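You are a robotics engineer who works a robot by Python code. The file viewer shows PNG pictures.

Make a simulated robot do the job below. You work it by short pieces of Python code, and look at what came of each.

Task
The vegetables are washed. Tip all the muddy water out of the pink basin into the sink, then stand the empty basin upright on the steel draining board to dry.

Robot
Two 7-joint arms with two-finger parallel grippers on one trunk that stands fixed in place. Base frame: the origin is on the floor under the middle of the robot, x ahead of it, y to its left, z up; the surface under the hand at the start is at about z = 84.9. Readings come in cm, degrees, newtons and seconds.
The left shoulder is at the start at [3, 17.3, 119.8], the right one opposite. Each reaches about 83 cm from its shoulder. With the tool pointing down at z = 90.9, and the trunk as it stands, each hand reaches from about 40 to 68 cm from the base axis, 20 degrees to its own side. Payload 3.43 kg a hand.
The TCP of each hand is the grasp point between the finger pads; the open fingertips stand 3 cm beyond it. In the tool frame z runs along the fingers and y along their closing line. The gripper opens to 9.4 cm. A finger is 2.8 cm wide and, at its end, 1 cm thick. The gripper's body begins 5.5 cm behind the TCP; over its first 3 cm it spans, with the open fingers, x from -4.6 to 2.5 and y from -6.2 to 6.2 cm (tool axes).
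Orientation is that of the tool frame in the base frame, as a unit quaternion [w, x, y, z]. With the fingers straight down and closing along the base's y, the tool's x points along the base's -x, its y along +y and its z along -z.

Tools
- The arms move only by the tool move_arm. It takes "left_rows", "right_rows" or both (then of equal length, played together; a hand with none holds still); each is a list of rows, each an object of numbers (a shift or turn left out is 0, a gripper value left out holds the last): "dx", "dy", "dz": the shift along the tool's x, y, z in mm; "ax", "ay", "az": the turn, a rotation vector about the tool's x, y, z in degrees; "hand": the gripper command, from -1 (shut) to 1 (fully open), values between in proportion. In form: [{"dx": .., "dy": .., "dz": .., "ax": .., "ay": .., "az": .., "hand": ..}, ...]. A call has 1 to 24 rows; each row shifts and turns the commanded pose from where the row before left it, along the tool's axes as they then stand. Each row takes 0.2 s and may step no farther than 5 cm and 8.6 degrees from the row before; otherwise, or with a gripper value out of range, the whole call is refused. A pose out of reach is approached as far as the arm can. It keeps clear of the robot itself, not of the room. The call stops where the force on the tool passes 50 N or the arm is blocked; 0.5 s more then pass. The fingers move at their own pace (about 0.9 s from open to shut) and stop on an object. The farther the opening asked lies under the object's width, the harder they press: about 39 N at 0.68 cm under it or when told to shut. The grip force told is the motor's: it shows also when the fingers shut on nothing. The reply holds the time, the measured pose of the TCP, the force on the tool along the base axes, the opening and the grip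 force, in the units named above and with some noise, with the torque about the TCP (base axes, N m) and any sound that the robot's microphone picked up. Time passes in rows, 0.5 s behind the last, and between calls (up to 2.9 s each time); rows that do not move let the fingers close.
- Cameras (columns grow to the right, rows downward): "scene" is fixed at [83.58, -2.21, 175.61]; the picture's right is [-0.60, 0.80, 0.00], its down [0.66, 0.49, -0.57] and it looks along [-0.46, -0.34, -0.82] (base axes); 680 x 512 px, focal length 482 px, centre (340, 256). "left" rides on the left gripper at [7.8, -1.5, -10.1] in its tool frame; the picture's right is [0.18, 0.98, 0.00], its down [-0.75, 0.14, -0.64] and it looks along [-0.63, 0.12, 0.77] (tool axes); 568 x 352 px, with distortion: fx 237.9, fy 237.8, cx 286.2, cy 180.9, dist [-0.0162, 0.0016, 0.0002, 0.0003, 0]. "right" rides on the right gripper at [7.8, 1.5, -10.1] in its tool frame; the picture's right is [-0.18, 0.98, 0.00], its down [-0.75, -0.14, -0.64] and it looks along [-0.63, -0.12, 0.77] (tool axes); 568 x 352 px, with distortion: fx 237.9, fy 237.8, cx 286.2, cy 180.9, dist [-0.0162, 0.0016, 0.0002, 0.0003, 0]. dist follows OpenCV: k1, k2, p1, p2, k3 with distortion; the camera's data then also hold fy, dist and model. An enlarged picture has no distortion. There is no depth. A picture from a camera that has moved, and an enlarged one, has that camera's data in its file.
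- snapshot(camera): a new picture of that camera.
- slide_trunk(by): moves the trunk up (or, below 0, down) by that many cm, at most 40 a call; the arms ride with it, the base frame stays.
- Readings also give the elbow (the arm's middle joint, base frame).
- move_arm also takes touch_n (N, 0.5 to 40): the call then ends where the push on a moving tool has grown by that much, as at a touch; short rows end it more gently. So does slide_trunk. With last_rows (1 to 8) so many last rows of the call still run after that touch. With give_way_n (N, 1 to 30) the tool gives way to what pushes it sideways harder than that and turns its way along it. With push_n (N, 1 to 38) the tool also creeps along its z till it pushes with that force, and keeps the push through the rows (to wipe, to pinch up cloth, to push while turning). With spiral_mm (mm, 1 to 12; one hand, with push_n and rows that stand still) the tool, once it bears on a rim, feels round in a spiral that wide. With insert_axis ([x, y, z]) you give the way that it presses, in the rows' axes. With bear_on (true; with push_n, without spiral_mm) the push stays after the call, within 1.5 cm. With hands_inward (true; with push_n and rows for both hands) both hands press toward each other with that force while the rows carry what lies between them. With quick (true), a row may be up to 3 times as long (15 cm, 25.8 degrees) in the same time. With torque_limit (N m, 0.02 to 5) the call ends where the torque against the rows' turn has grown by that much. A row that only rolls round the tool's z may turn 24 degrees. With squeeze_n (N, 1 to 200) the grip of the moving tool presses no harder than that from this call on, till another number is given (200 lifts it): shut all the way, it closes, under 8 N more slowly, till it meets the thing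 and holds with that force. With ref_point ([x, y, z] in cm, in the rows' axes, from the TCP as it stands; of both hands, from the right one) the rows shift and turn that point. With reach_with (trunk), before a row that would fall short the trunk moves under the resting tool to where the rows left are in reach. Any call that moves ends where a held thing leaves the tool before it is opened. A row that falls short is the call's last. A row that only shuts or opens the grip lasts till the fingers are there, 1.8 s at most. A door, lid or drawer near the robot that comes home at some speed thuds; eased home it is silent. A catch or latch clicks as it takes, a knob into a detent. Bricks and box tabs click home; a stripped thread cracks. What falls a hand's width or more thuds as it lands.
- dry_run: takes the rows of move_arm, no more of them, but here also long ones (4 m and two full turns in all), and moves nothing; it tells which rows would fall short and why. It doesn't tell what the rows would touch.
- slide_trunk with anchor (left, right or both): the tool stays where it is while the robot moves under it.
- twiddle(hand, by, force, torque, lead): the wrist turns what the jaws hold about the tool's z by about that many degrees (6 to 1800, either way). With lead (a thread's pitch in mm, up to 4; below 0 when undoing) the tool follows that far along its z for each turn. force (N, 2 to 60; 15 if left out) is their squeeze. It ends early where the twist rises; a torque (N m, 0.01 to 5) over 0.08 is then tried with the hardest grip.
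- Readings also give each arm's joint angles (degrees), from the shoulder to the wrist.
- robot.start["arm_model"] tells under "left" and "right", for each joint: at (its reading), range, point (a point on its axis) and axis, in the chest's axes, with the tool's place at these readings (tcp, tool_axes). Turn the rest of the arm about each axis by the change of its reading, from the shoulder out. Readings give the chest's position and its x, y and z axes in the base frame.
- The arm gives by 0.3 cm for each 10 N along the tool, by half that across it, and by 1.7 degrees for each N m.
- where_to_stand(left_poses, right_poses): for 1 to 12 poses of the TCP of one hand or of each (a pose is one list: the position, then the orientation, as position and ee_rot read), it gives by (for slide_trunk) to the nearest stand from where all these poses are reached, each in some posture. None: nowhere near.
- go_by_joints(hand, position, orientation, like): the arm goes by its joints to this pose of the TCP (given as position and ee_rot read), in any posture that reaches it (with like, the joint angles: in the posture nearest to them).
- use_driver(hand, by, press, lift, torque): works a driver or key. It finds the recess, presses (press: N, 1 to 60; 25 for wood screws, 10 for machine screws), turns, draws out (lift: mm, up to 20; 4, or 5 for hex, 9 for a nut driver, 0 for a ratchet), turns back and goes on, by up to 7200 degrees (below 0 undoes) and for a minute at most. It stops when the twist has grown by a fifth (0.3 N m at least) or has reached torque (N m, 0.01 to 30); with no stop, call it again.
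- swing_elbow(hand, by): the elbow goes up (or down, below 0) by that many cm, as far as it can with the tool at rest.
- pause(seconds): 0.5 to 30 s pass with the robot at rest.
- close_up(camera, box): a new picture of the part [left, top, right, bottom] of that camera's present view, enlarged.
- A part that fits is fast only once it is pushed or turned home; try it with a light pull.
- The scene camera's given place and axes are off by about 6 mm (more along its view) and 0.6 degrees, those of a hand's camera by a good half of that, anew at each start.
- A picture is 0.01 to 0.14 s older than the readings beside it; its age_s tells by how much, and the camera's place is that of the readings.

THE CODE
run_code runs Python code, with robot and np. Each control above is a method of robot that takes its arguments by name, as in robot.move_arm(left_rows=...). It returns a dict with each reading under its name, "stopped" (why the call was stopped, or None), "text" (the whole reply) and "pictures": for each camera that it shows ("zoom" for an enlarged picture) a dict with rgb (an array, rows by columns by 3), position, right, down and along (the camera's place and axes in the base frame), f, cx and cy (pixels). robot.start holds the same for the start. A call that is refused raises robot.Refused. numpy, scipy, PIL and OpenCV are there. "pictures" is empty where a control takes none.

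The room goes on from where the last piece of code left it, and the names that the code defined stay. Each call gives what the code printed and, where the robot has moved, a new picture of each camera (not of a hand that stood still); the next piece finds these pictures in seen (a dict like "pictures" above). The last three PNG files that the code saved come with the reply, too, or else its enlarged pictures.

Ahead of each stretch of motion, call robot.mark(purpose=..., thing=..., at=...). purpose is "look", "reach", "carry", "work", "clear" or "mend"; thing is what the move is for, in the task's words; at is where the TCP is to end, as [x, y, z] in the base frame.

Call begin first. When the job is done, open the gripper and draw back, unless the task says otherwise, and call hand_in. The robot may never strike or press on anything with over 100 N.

Request:
begin()

```text
The code runs in /workdir/runs/start0.
time_s: 0.0
left_position: [35.87, -6.3, 121.22]
left_ee_rot: [0.0, 0.0, 1.0, 0.0]
left_wrist_force: [0.7, -0.2, 0.8]
left_torque: [0.0, -0.01, -0.05]
left_width: 9.39
left_gripper_force: 0.1
left_joint angles: [-43.8, 27.4, -2.0, 98.1, -14.9, 68.7, 49.0]
left_elbow: [16.05, 15.12, 149.57]
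right_position: [37.14, -43.28, 112.59]
right_ee_rot: [0.001, -0.002, 1.0, 0.0]
right_wrist_force: [-0.5, 0.0, 0.3]
right_torque: [-0.01, 0.01, -0.01]
right_width: 9.4
right_gripper_force: 0.1
right_joint angles: [31.3, 13.3, 1.4, 101.2, -21.1, 56.9, -19.8]
right_elbow: [12.52, -33.25, 146.46]
trunk travel left (down, up): [-31.5, 9.5]
chest position: [-0.08, -0.06, 119.81]
chest axes: [[1.0, 0.0002, 0.0], [-0.0002, 1.0, 0.0], [0.0, 0.0, 1.0]]
at 0 s; pictures: scene, right, left
```

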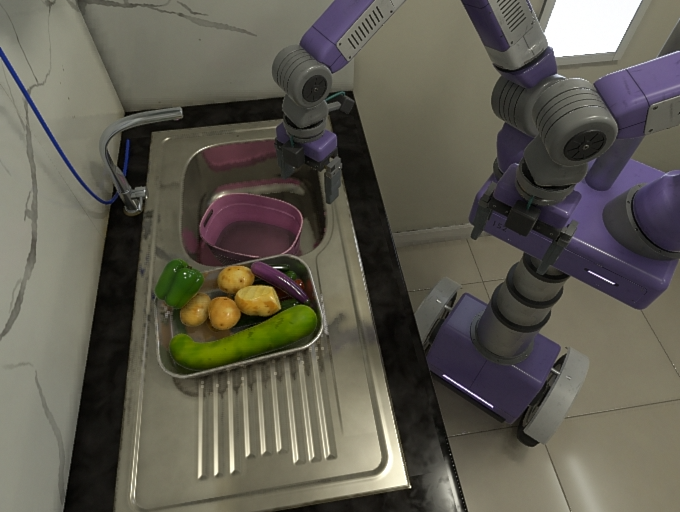

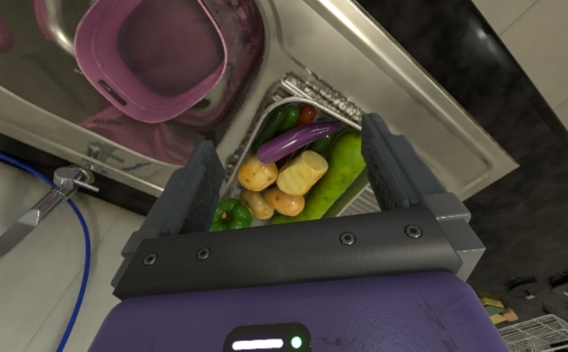

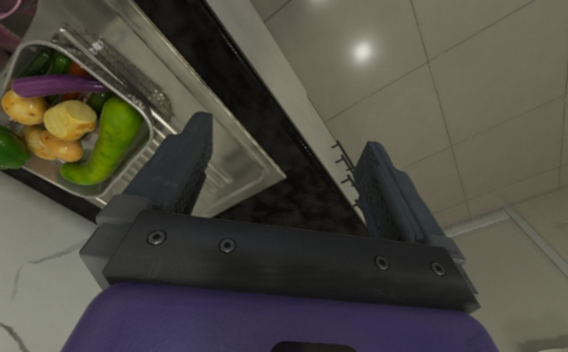

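```python
import cv2, json
from PIL import Image
print(robot.start.keys())
for k,v in robot.start['pictures'].items():
    print(k,{a:b for a,b in v.items() if a!='rgb'})
print(robot.start['arm_model'])
z1=robot.close_up(camera='scene',box=[170,130,350,290])
z2=robot.close_up(camera='right',box=[50,0,290,170])
z3=robot.close_up(camera='scene',box=[90,240,430,512])
for z in (z1,z2,z3):
    print({a:b for a,b in z['pictures']['zoom'].items() if a!='rgb'}, z['pictures']['zoom']['rgb'].shape)
```

```text
dict_keys(['stopped', 'text', 'time_s', 'left_position', 'left_ee_rot', 'left_wrist_force', 'left_torque', 'left_width', 'left_gripper_force', 'left_joint angles', 'left_elbow', 'right_position', 'right_ee_rot', 'right_wrist_force', 'right_torque', 'right_width', 'right_gripper_force', 'right_joint angles', 'right_elbow', 'trunk travel left (down, up)', 'chest position', 'chest axes', 'pictures', 'arm_model'])
scene {'position': array([ 83.58,  -2.21, 175.61]), 'right': array([-0.6003,  0.7997,  0.    ]), 'down': array([ 0.6576,  0.4936, -0.5692]), 'along': array([-0.4552, -0.3417, -0.8222]), 'f': 482.0, 'cx': 340.0, 'cy': 256.0, 'age_s': 0.135}
right {'position': array([ 29.41, -41.75, 122.74]), 'right': array([ 1.816e-01,  9.834e-01, -1.000e-04]), 'down': array([ 0.7531, -0.139 ,  0.643 ]), 'along': array([ 0.6323, -0.1168, -0.7659]), 'f': 237.9, 'cx': 286.2, 'cy': 180.9, 'fy': 237.8, 'dist': array([-0.0162,  0.0016,  0.0002,  0.0003,  0.    ]), 'model': 'radial', 'age_s': 0.124}
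left {'position': array([ 28.07,  -7.74, 131.46]), 'right': array([-0.1847,  0.9828, -0.0011]), 'down': array([0.7532, 0.1422, 0.6423]), 'along': array([ 0.6314,  0.1177, -0.7665]), 'f': 237.9, 'cx': 286.2, 'cy': 180.9, 'fy': 237.8, 'dist': array([-0.0162,  0.0016,  0.0002,  0.0003,  0.    ]), 'model': 'radial', 'age_s': 0.134}
{'left': {'at': [-43.78, 27.45, -2.05, 98.12, -14.89, 68.75, 49.03], 'range': [[-129.0, 129.0], [-84.0, 118.0], [-147.0, 147.0], [2.0, 147.0], [-164.0, 164.0], [-115.0, 115.0], [-172.0, 172.0]], 'point': [[3.0, 11.92, -14.85], [3.0, 17.34, 0.0], [6.22, 17.39, 9.12], [16.09, 14.97, 29.58], [23.41, 7.93, 29.33], [35.79, -6.31, 22.0], [35.79, -6.31, 15.0]], 'axis': [[0.0, 0.3429, 0.9394], [0.6919, 0.6782, -0.2476], [-0.3328, -0.0047, -0.943], [0.6686, 0.7041, -0.2394], [-0.6114, 0.7037, 0.3621], [0.7549, 0.6558, 0.0], [-0.0003, 0.0003, 1.0]], 'slides': [False, False, False, False, False, False, False], 'tcp': [35.79, -6.31, 1.5], 'tool_axes': [[-1.0, -0.0003, -0.0003], [-0.0003, 1.0, -0.0003], [0.0003, -0.0003, -1.0]]}, 'right': {'at': [31.32, 13.34, 1.4, 101.23, -21.11, 56.86, -19.77], 'range': [[-129.0, 129.0], [-84.0, 118.0], [-147.0, 147.0], [2.0, 147.0], [-164.0, 164.0], [-115.0, 115.0], [-172.0, 172.0]], 'point': [[3.0, -11.92, -14.85], [3.0, -17.34, 0.0], [4.91, -21.66, 8.44], [12.35, -33.07, 26.78], [21.13, -37.57, 24.36], [37.1, -43.28, 13.32], [37.11, -43.28, 6.32]], 'axis': [[0.0, 0.3429, -0.9394], [0.5199, 0.8025, 0.2929], [0.1971, -0.4463, 0.8729], [0.4994, 0.8119, 0.3024], [0.7891, -0.2821, -0.5457], [0.337, 0.9415, 0.0006], [0.0013, 0.0001, -1.0]], 'slides': [False, False, False, False, False, False, False], 'tcp': [37.13, -43.28, -7.18], 'tool_axes': [[-1.0, -0.0013, -0.0013], [-0.0013, 1.0, 0.0001], [0.0013, 0.0001, -1.0]]}}
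{'position': array([ 83.58,  -2.21, 175.61]), 'right': array([-0.6003,  0.7997,  0.    ]), 'down': array([ 0.6576,  0.4936, -0.5692]), 'along': array([-0.4552, -0.3417, -0.8222]), 'f': 1542.4, 'cx': 596.0, 'cy': 403.2, 'age_s': 0.135} (512, 680, 3)
{'position': array([ 29.41, -41.75, 122.74]), 'right': array([ 1.816e-01,  9.834e-01, -1.000e-04]), 'down': array([ 0.7531, -0.139 ,  0.643 ]), 'along': array([ 0.6323, -0.1168, -0.7659]), 'f': 478.8, 'cx': 523.6, 'cy': 372.9, 'age_s': 0.124} (351, 568, 3)
{'position': array([ 83.58,  -2.21, 175.61]), 'right': array([-0.6003,  0.7997,  0.    ]), 'down': array([ 0.6576,  0.4936, -0.5692]), 'along': array([-0.4552, -0.3417, -0.8222]), 'f': 907.3, 'cx': 490.6, 'cy': 30.1, 'age_s': 0.135} (512, 680, 3)
at 0 s; pictures: 002_zoom.png, 003_zoom.png, 004_zoom.png
```

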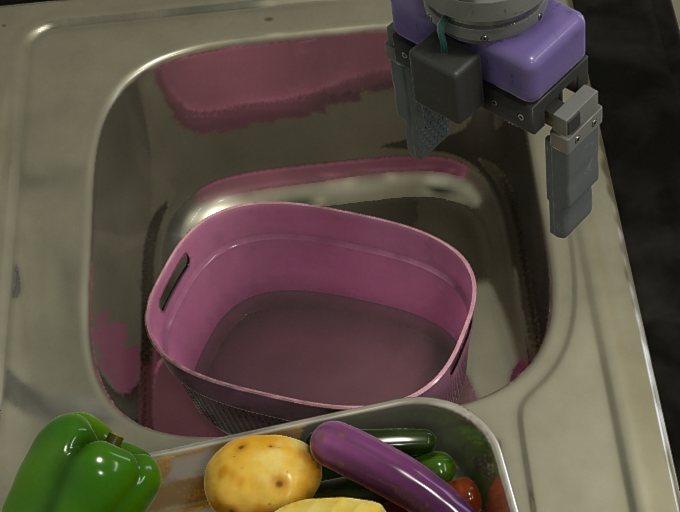

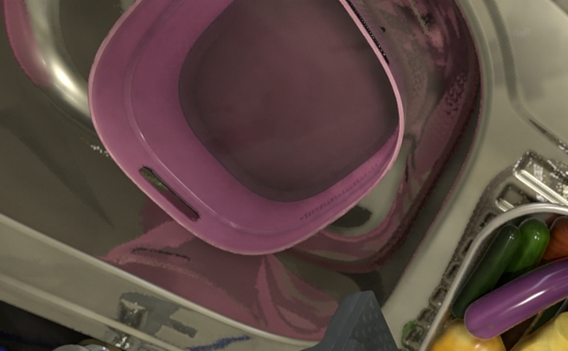

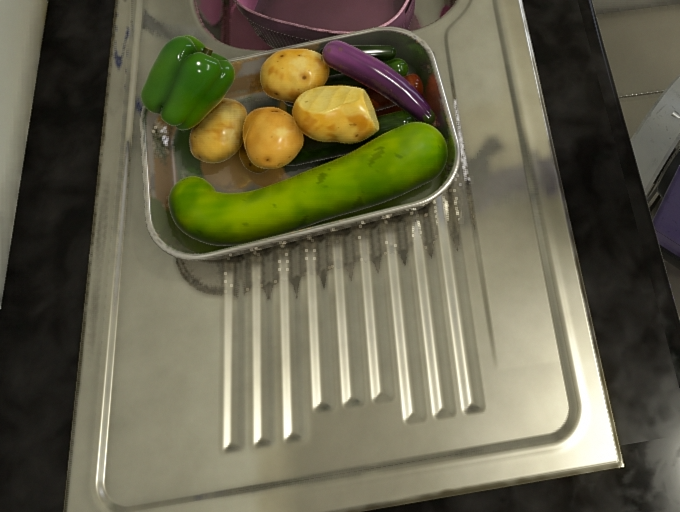

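```python
from scipy.spatial.transform import Rotation as Rot
def ray(c,u,v):
    x=(u-c['cx'])/c['f']; y=(v-c['cy'])/c.get('fy',c['f'])
    if 'dist' in c and c['dist'] is not None:
        K=np.array([[c['f'],0,c['cx']],[0,c.get('fy',c['f']),c['cy']],[0,0,1]])
        x,y=cv2.undistortPoints(np.array([[[u,v]]],float),K,np.array(c['dist'],float))[0,0]
    d=np.array(c['along'])+x*np.array(c['right'])+y*np.array(c['down'])
    return np.array(c['position'],float),d/np.linalg.norm(d)
def onz(c,u,v,z):
    o,d=ray(c,u,v); return o+d*(z-o[2])/d[2]
def proj(c,P):
    P=np.atleast_2d(P)-np.array(c['position'])
    X=np.stack([P@np.array(c['right']),P@np.array(c['down']),P@np.array(c['along'])],1)
    x=X[:,0]/X[:,2]; y=X[:,1]/X[:,2]
    if 'dist' in c and c['dist'] is not None:
        k1,k2,p1,p2,k3=c['dist']; r2=x*x+y*y; g=1+k1*r2+k2*r2**2+k3*r2**3
        x,y=x*g+2*p1*x*y+p2*(r2+2*x*x), y*g+p1*(r2+2*y*y)+2*p2*x*y
    return np.stack([c['cx']+c['f']*x,c['cy']+c.get('fy',c['f'])*y],1)
def tri(obs):
    A=np.zeros((3,3));b=np.zeros(3);rs=[]
    for c,u,v in obs:
        o,d=ray(c,u,v);M=np.eye(3)-np.outer(d,d);A+=M;b+=M@o;rs.append((o,M))
    p=np.linalg.solve(A,b)
    return p,[round(float(np.linalg.norm(M@(p-o))),2) for o,M in rs]
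def topdown(c,z,x0,x1,y0,y1,s=8):
    # picture: x up, y left
    W=int((y1-y0)*s);H=int((x1-x0)*s)
    yy,xx=np.meshgrid(y1-(np.arange(W)+.5)/s,x1-(np.arange(H)+.5)/s)
    P=np.stack([xx.ravel(),yy.ravel(),np.full(xx.size,z)],1)
    uv=proj(c,P).astype(np.float32)
    im=cv2.remap(np.ascontiguousarray(c['rgb']),uv[:,0].reshape(H,W),uv[:,1].reshape(H,W),cv2.INTER_CUBIC)
    for x in range(int(np.ceil(x0/10))*10,int(x1)+1,10):
        r=int((x1-x)*s);cv2.line(im,(0,r),(W,r),(0,255,255),1);cv2.putText(im,str(x),(2,r-2),0,.4,(255,255,0),1)
    for y in range(int(np.ceil(y0/10))*10,int(y1)+1,10):
        q=int((y1-y)*s);cv2.line(im,(q,0),(q,H),(0,255,255),1);cv2.putText(im,str(y),(q+2,12),0,.4,(255,255,0),1)
    return im
S0=robot.start['pictures']['scene'];R0=robot.start['pictures']['right'];L0=robot.start['pictures']['left']
Image.fromarray(topdown(S0,84.9,-10,110,-110,20,7)).save('td.png')
Image.fromarray(topdown(R0,84.9,-10,110,-110,20,7)).save('td2.png')
Image.fromarray(cv2.resize(S0['rgb'],None,fx=2,fy=2,interpolation=cv2.INTER_CUBIC)).save('s2.png')
```

```text
at 0 s; pictures: td.png, td2.png, s2.png
```

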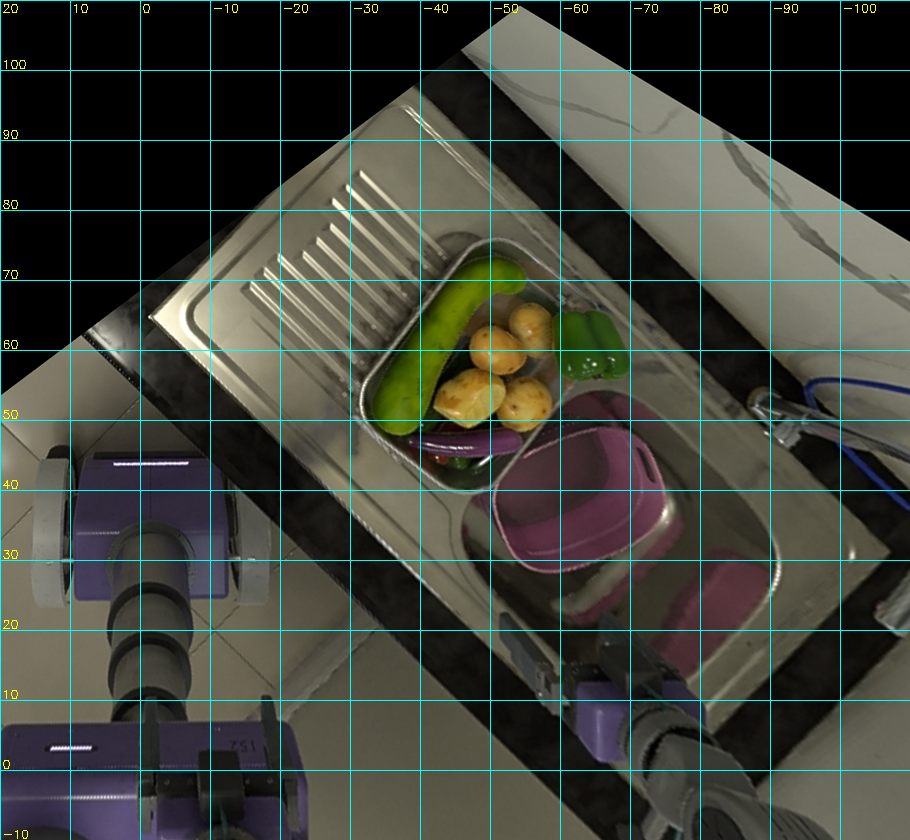

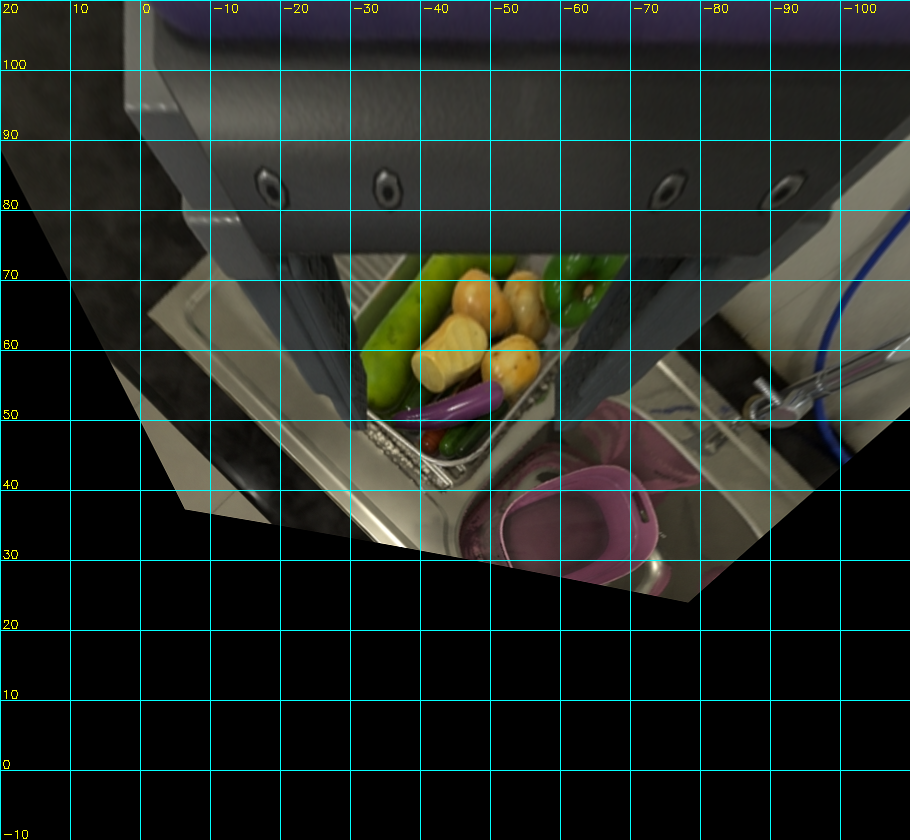

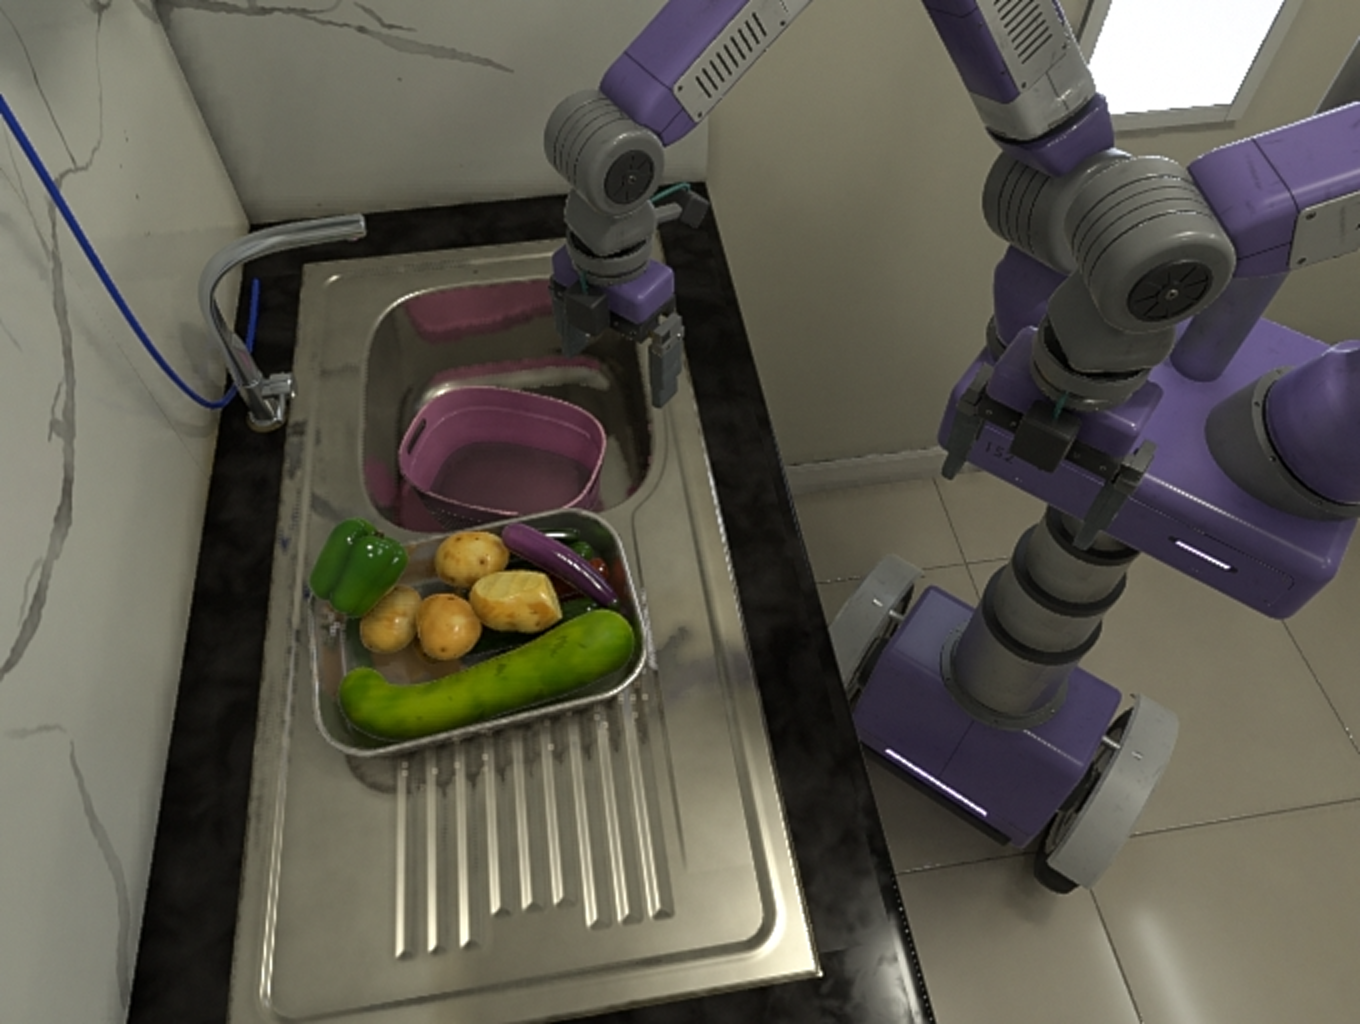

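```python
ZS=robot.close_up(camera='scene',box=[190,180,315,274])['pictures']['zoom']
ZR=robot.close_up(camera='right',box=[60,0,245,130])['pictures']['zoom']
ZT=robot.close_up(camera='scene',box=[70,80,230,230])['pictures']['zoom']
Image.fromarray(cv2.resize(ZS['rgb'],None,fx=2,fy=2,interpolation=cv2.INTER_CUBIC)).save('a.png')
Image.fromarray(cv2.resize(ZR['rgb'],None,fx=2,fy=2,interpolation=cv2.INTER_CUBIC)).save('b.png')
Image.fromarray(cv2.resize(R0['rgb'],None,fx=2.5,fy=2.5,interpolation=cv2.INTER_CUBIC)).save('c.png')
```

```text
at 0 s; pictures: a.png, b.png, c.png
```

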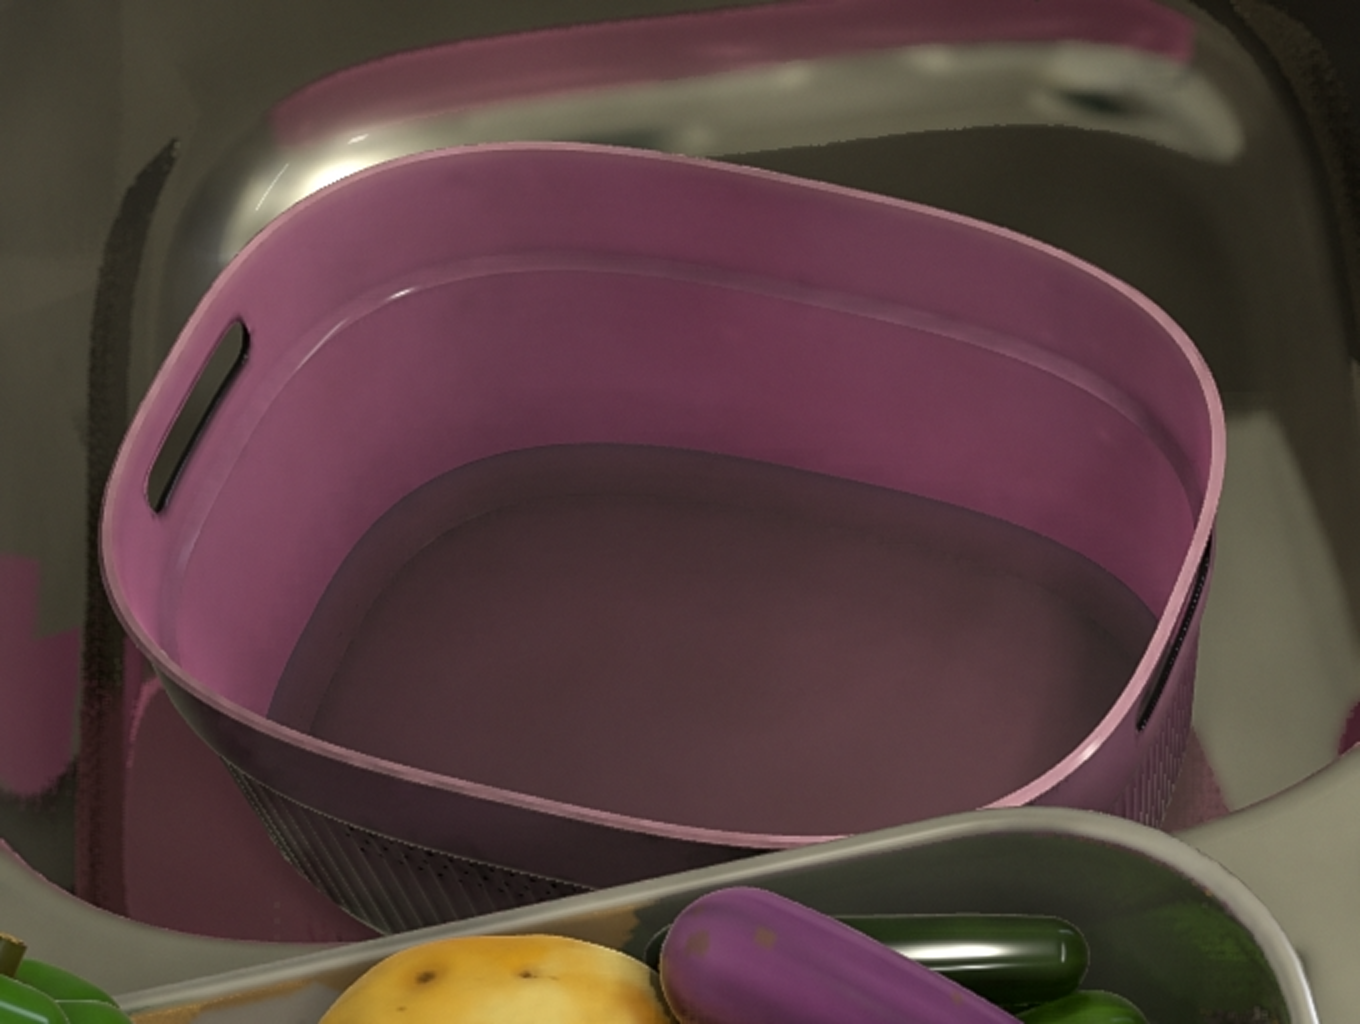

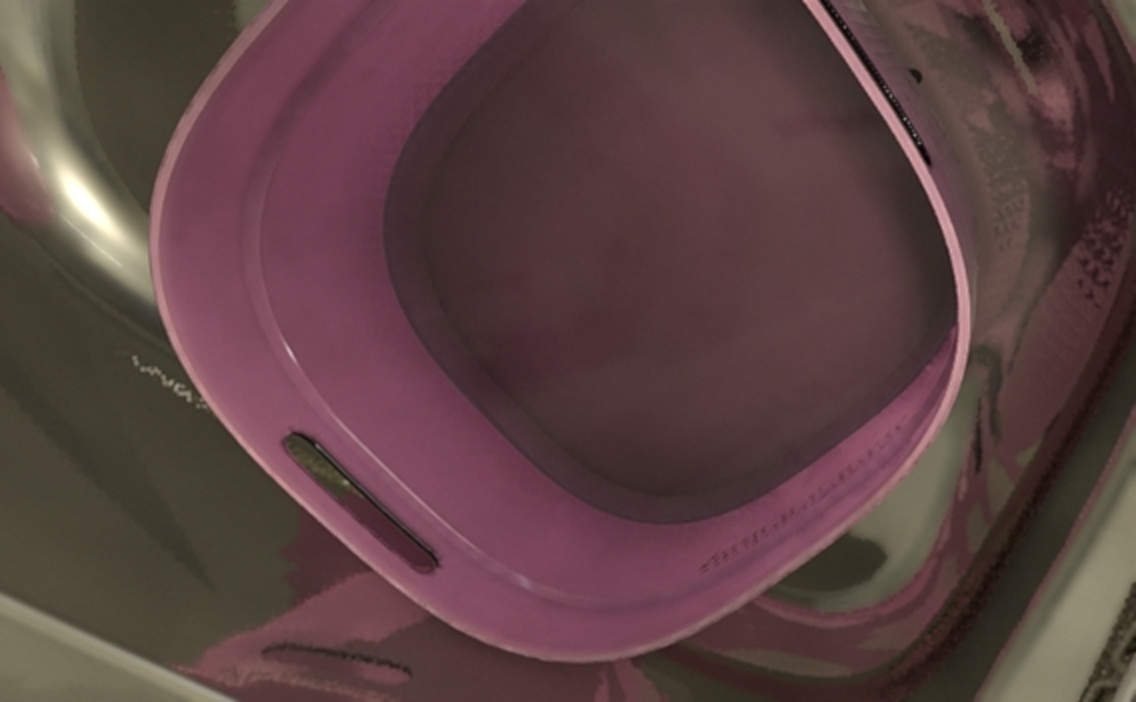

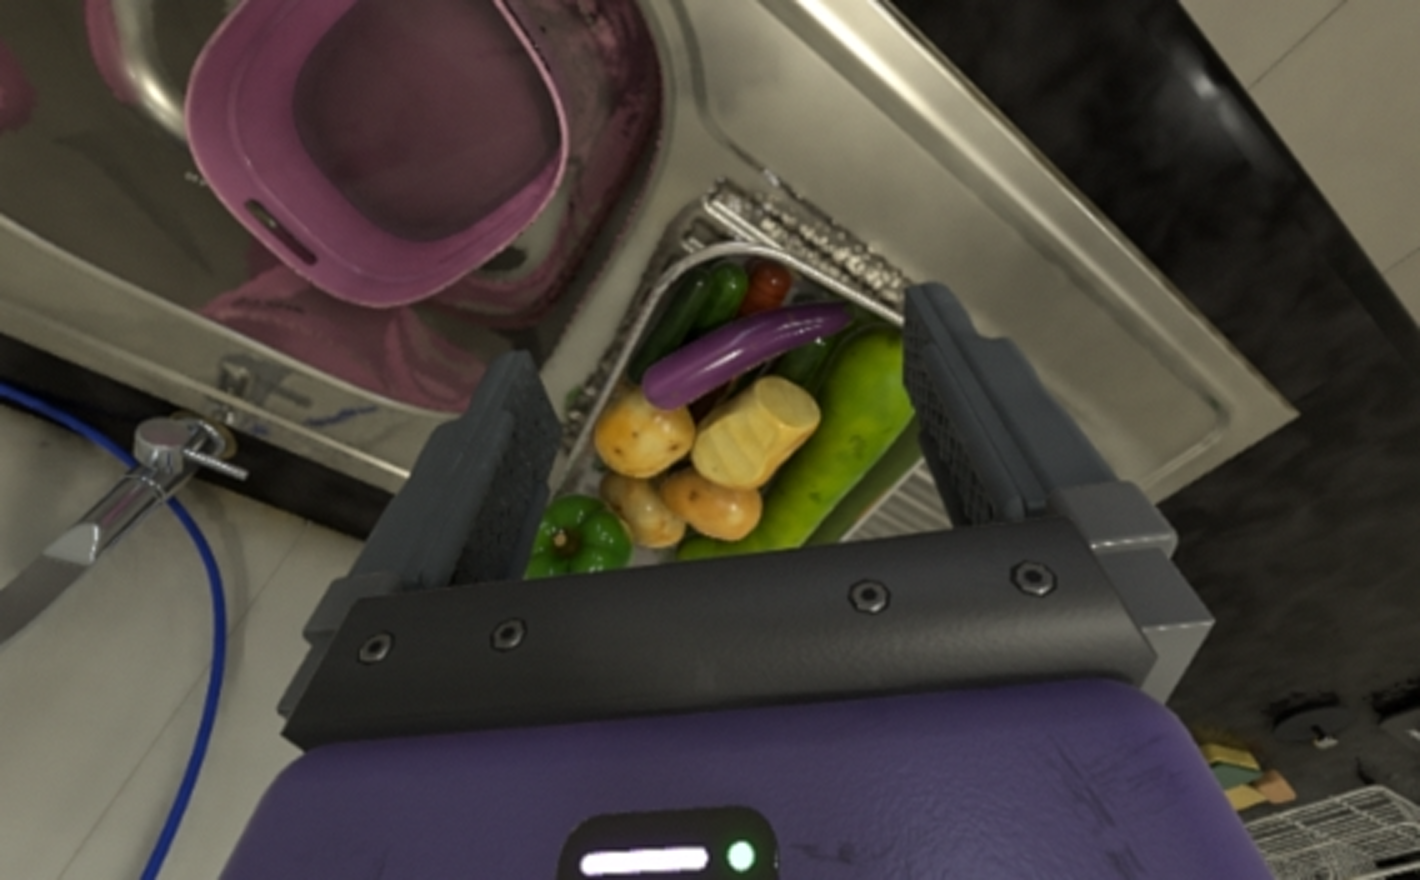

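```python
from scipy.optimize import least_squares
rs=np.array([(108,530),(125,450),(170,360),(235,262),(300,205),(400,162),(530,146),(680,158),(820,186),(960,218),(1080,262),(1170,325),(1215,400),(1216,480),(1190,570),(1150,660),(1100,740),(1020,797),(800,842),(650,828),(500,797),(350,757),(230,710),(150,650),(115,590)])/2
rr=np.array([(275,5),(200,95),(165,170),(155,250),(172,340),(220,415),(290,490),(370,565),(460,630),(570,660),(680,635),(790,565),(880,495),(945,410),(965,320),(950,230),(900,140),(815,8)])/2
ws=np.array([(268,715),(310,615),(370,530),(460,468),(590,443),(720,453),(860,480),(1000,520),(1100,570),(1155,618)])/2
wr=np.array([(525,3),(440,95),(395,165),(384,230),(405,310),(470,395),(560,482),(660,523),(760,497),(860,420),(950,335)])/2
def sup(p,P):
    cx,cy,z,th,a,b,n=p
    d=P[:,:2]-[cx,cy];c,s=np.cos(th),np.sin(th)
    u=d[:,0]*c+d[:,1]*s;v=-d[:,0]*s+d[:,1]*c
    r=(np.abs(u/a)**n+np.abs(v/b)**n)**(1/n)
    return (1-1/r)*np.hypot(u,v)
def fit(sets,p0):
    f=lambda p:np.concatenate([sup(p,np.array([onz(c,u,v,p[2]) for u,v in pts])) for c,pts in sets])
    r=least_squares(f,p0);return r.x,np.std(r.fun)
p,e=fit([(ZS,rs),(ZR,rr)],[35,-66,80,-1.1,12,10,3]);print(p,np.degrees(p[3]),e);rim=p
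p,e=fit([(ZS,ws),(ZR,wr)],[35,-66,72,-1.1,12,10,3]);print(p,np.degrees(p[3]),e)
bs=np.array([(312,730),(345,650),(400,570),(480,515),(600,492),(750,502),(900,535),(1030,578),(1130,635)])/2
br=np.array([(578,3),(490,90),(440,160),(426,230),(445,305),(500,380),(580,460),(660,495),(750,475),(850,405)])/2
p,e=fit([(ZS,bs),(ZR,br)],[35,-66,72,-1.1,12,10,3]);print(p,np.degrees(p[3]),e)
print('slot',tri([(ZS,240/2,320/2),(ZR,292/2,435/2)]),tri([(ZS,157/2,512/2),(ZR,435/2,570/2)]))
print('corner',tri([(S0,821/2,975/2),(R0,1299/2.5,413/2.5),(L0,286,177)]))
print('pepper stem',tri([(S0,372/2,541/2),(R0,560/2.5,538/2.5)]))
print('aub tip',tri([(S0,615/2,604/2),(R0,850/2.5,315/2.5),(L0,104,87)]))
print('tap lever', tri([(S0,283/2,420/2),(R0,245/2.5,473/2.5)]))
print('tap base', onz(S0,265/2,420/2,84.9))
Image.fromarray(cv2.resize(ZT['rgb'],None,fx=2,fy=2,interpolation=cv2.INTER_CUBIC)).save('a.png')
Image.fromarray(cv2.resize(L0['rgb'],None,fx=2.5,fy=2.5,interpolation=cv2.INTER_CUBIC)).save('c.png')
```

```text
[ 35.16003098 -66.933524    77.97702128  -1.20312637  12.87179935
   9.67966402   2.89865426] -68.93406320399849 0.21546872055256752
[ 35.10219496 -66.86104801  67.95137542  -1.22651947  11.53955495
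   8.27385586   2.75652828] -70.274388874428 0.22784912927776932
[ 34.97994416 -66.59828024  67.05723003  -1.2115222   10.92509261
   7.5357677    2.68222646] -69.41510897307862 0.25827318328400933
slot (array([ 36.88429561, -80.09887031,  75.72287359]), [0.37, 0.37]) (array([ 42.33328474, -77.61357326,  75.84647531]), [0.08, 0.08])
corner (array([64.89317217, -1.10236686, 85.12864105]), [0.11, 0.12, 0.2])
pepper stem (array([ 59.72942735, -59.0951076 ,  93.39811258]), [0.13, 0.13])
aub tip (array([ 48.2092262 , -36.90165876,  88.40006741]), [0.33, 0.34, 0.4])
tap lever (array([ 52.95691191, -83.42835726,  88.68808247]), [0.05, 0.05])
tap base [ 52.92145708 -88.80884181  84.9       ]
at 0 s; pictures: a.png, c.png
```

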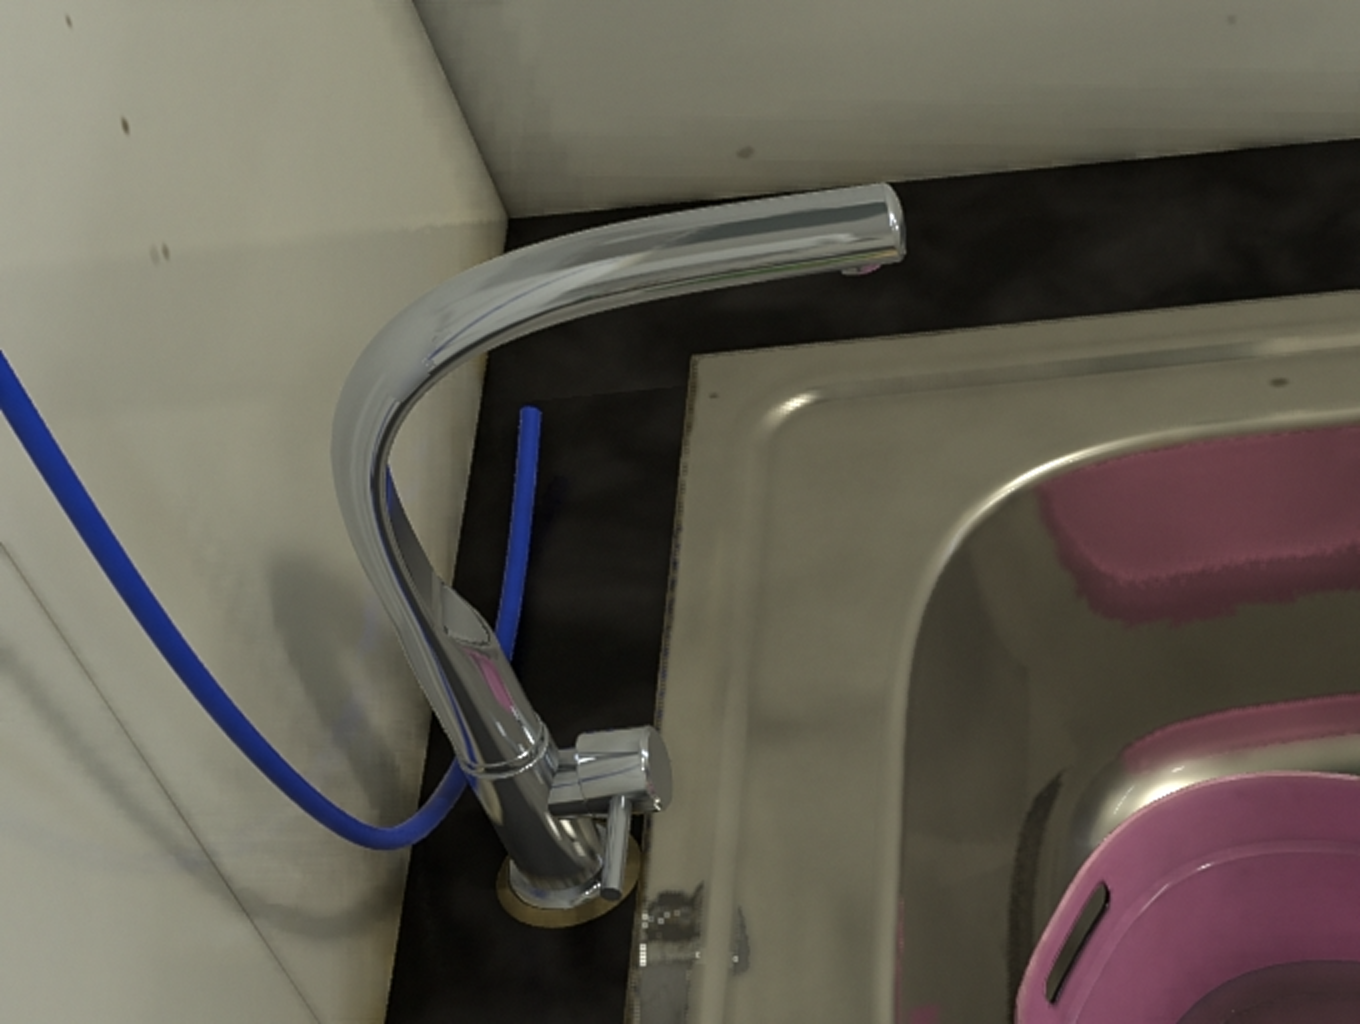

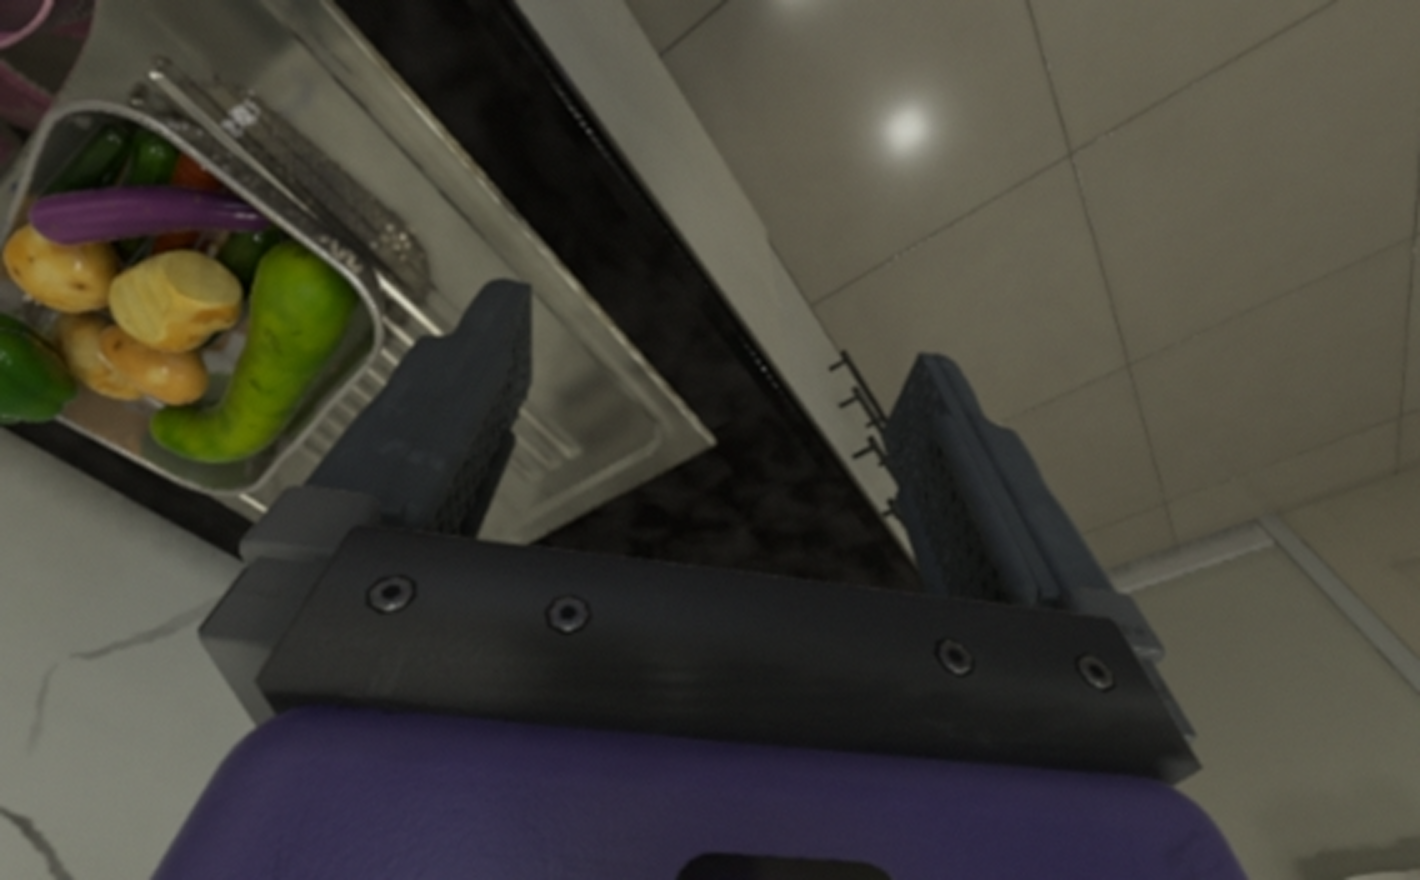

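```python
c1=onz(S0,821/2,975/2,85);c2=onz(S0,303/2,264/2,85);c3=onz(S0,229/2,1020/2,85);c4=onz(S0,700/2,430/2,85)
print(c1,c2,c3,c4,np.degrees(np.arctan2(*(c3-c2)[[1,0]])),np.degrees(np.arctan2(*(c1-c4)[[1,0]])))
A=np.radians(45.4);U=np.array([np.cos(A),np.sin(A),0]);Wd=np.array([np.sin(A),-np.cos(A),0]);Z=np.array([0,0,1.])
def uw(p): p=np.asarray(p);return np.stack([p@U,p@Wd,p@Z],-1)
def xyz(u,w,z): return u*U+w*Wd+z*Z
def td2(c,z,u0=-70,u1=60,w0=30,w1=112,s=10):
    W=int((u1-u0)*s);H=int((w1-w0)*s)
    uu,ww=np.meshgrid(u1-(np.arange(W)+.5)/s,w1-(np.arange(H)+.5)/s)
    P=uu.ravel()[:,None]*U+ww.ravel()[:,None]*Wd+z*Z
    q=proj(c,P).astype(np.float32)
    im=cv2.remap(np.ascontiguousarray(c['rgb']),q[:,0].reshape(H,W),q[:,1].reshape(H,W),cv2.INTER_CUBIC)
    for w in range(w0,w1+1,10):
        r=int((w1-w)*s);cv2.line(im,(0,r),(W,r),(0,255,255),1);cv2.putText(im,str(w),(2,r-2),0,.4,(255,255,0),1)
    for u in range(u0,u1+1,10):
        r=int((u1-u)*s);cv2.line(im,(r,0),(r,H),(0,255,255),1);cv2.putText(im,str(u),(r+2,12),0,.4,(255,255,0),1)
    return im
Image.fromarray(td2(S0,84.9)).save('td.png')
Image.fromarray(td2(S0,90)).save('td2.png')
Image.fromarray(td2(L0,90)).save('td3.png')
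print('tap base',uw(onz(S0,265/2,420/2,84.9)))
for z in (100,105,110,115,120): print('tip if z',z,uw(onz(ZT,900/2,225/2,z)))
print('wall corner',uw(onz(S0,250/2,224/2,84.9)),uw(onz(S0,706/2,183/2,84.9)))
print('basin',uw([35.1,-66.9,78]),'shoulder',uw([3,-17.3,119.8]))
```

```text
[64.79239502 -1.18942605 85.        ] [  31.33918989 -106.98781669   85.        ] [ 97.48310667 -39.00791362  85.        ] [ 22.26741927 -45.19690434  85.        ] 45.784258131527466 45.981514165892165
tap base [-26.07524582 100.03885524  84.9       ]
tip if z 100 [-41.56549425  84.60247608 100.        ]
tip if z 105 [-35.04004333  83.0458314  105.        ]
tip if z 110 [-28.5145924   81.48918671 110.        ]
tip if z 115 [-21.98914148  79.93254203 115.        ]
tip if z 120 [-15.46369056  78.37589735 120.        ]
wall corner [-64.15523534 105.65566924  84.9       ] [-63.71993842  39.05101411  84.9       ]
basin [-22.98897032  71.96615346  78.        ] shoulder [-10.21159144  14.28332595 119.8       ]
at 0 s; pictures: td.png, td2.png, td3.png
```

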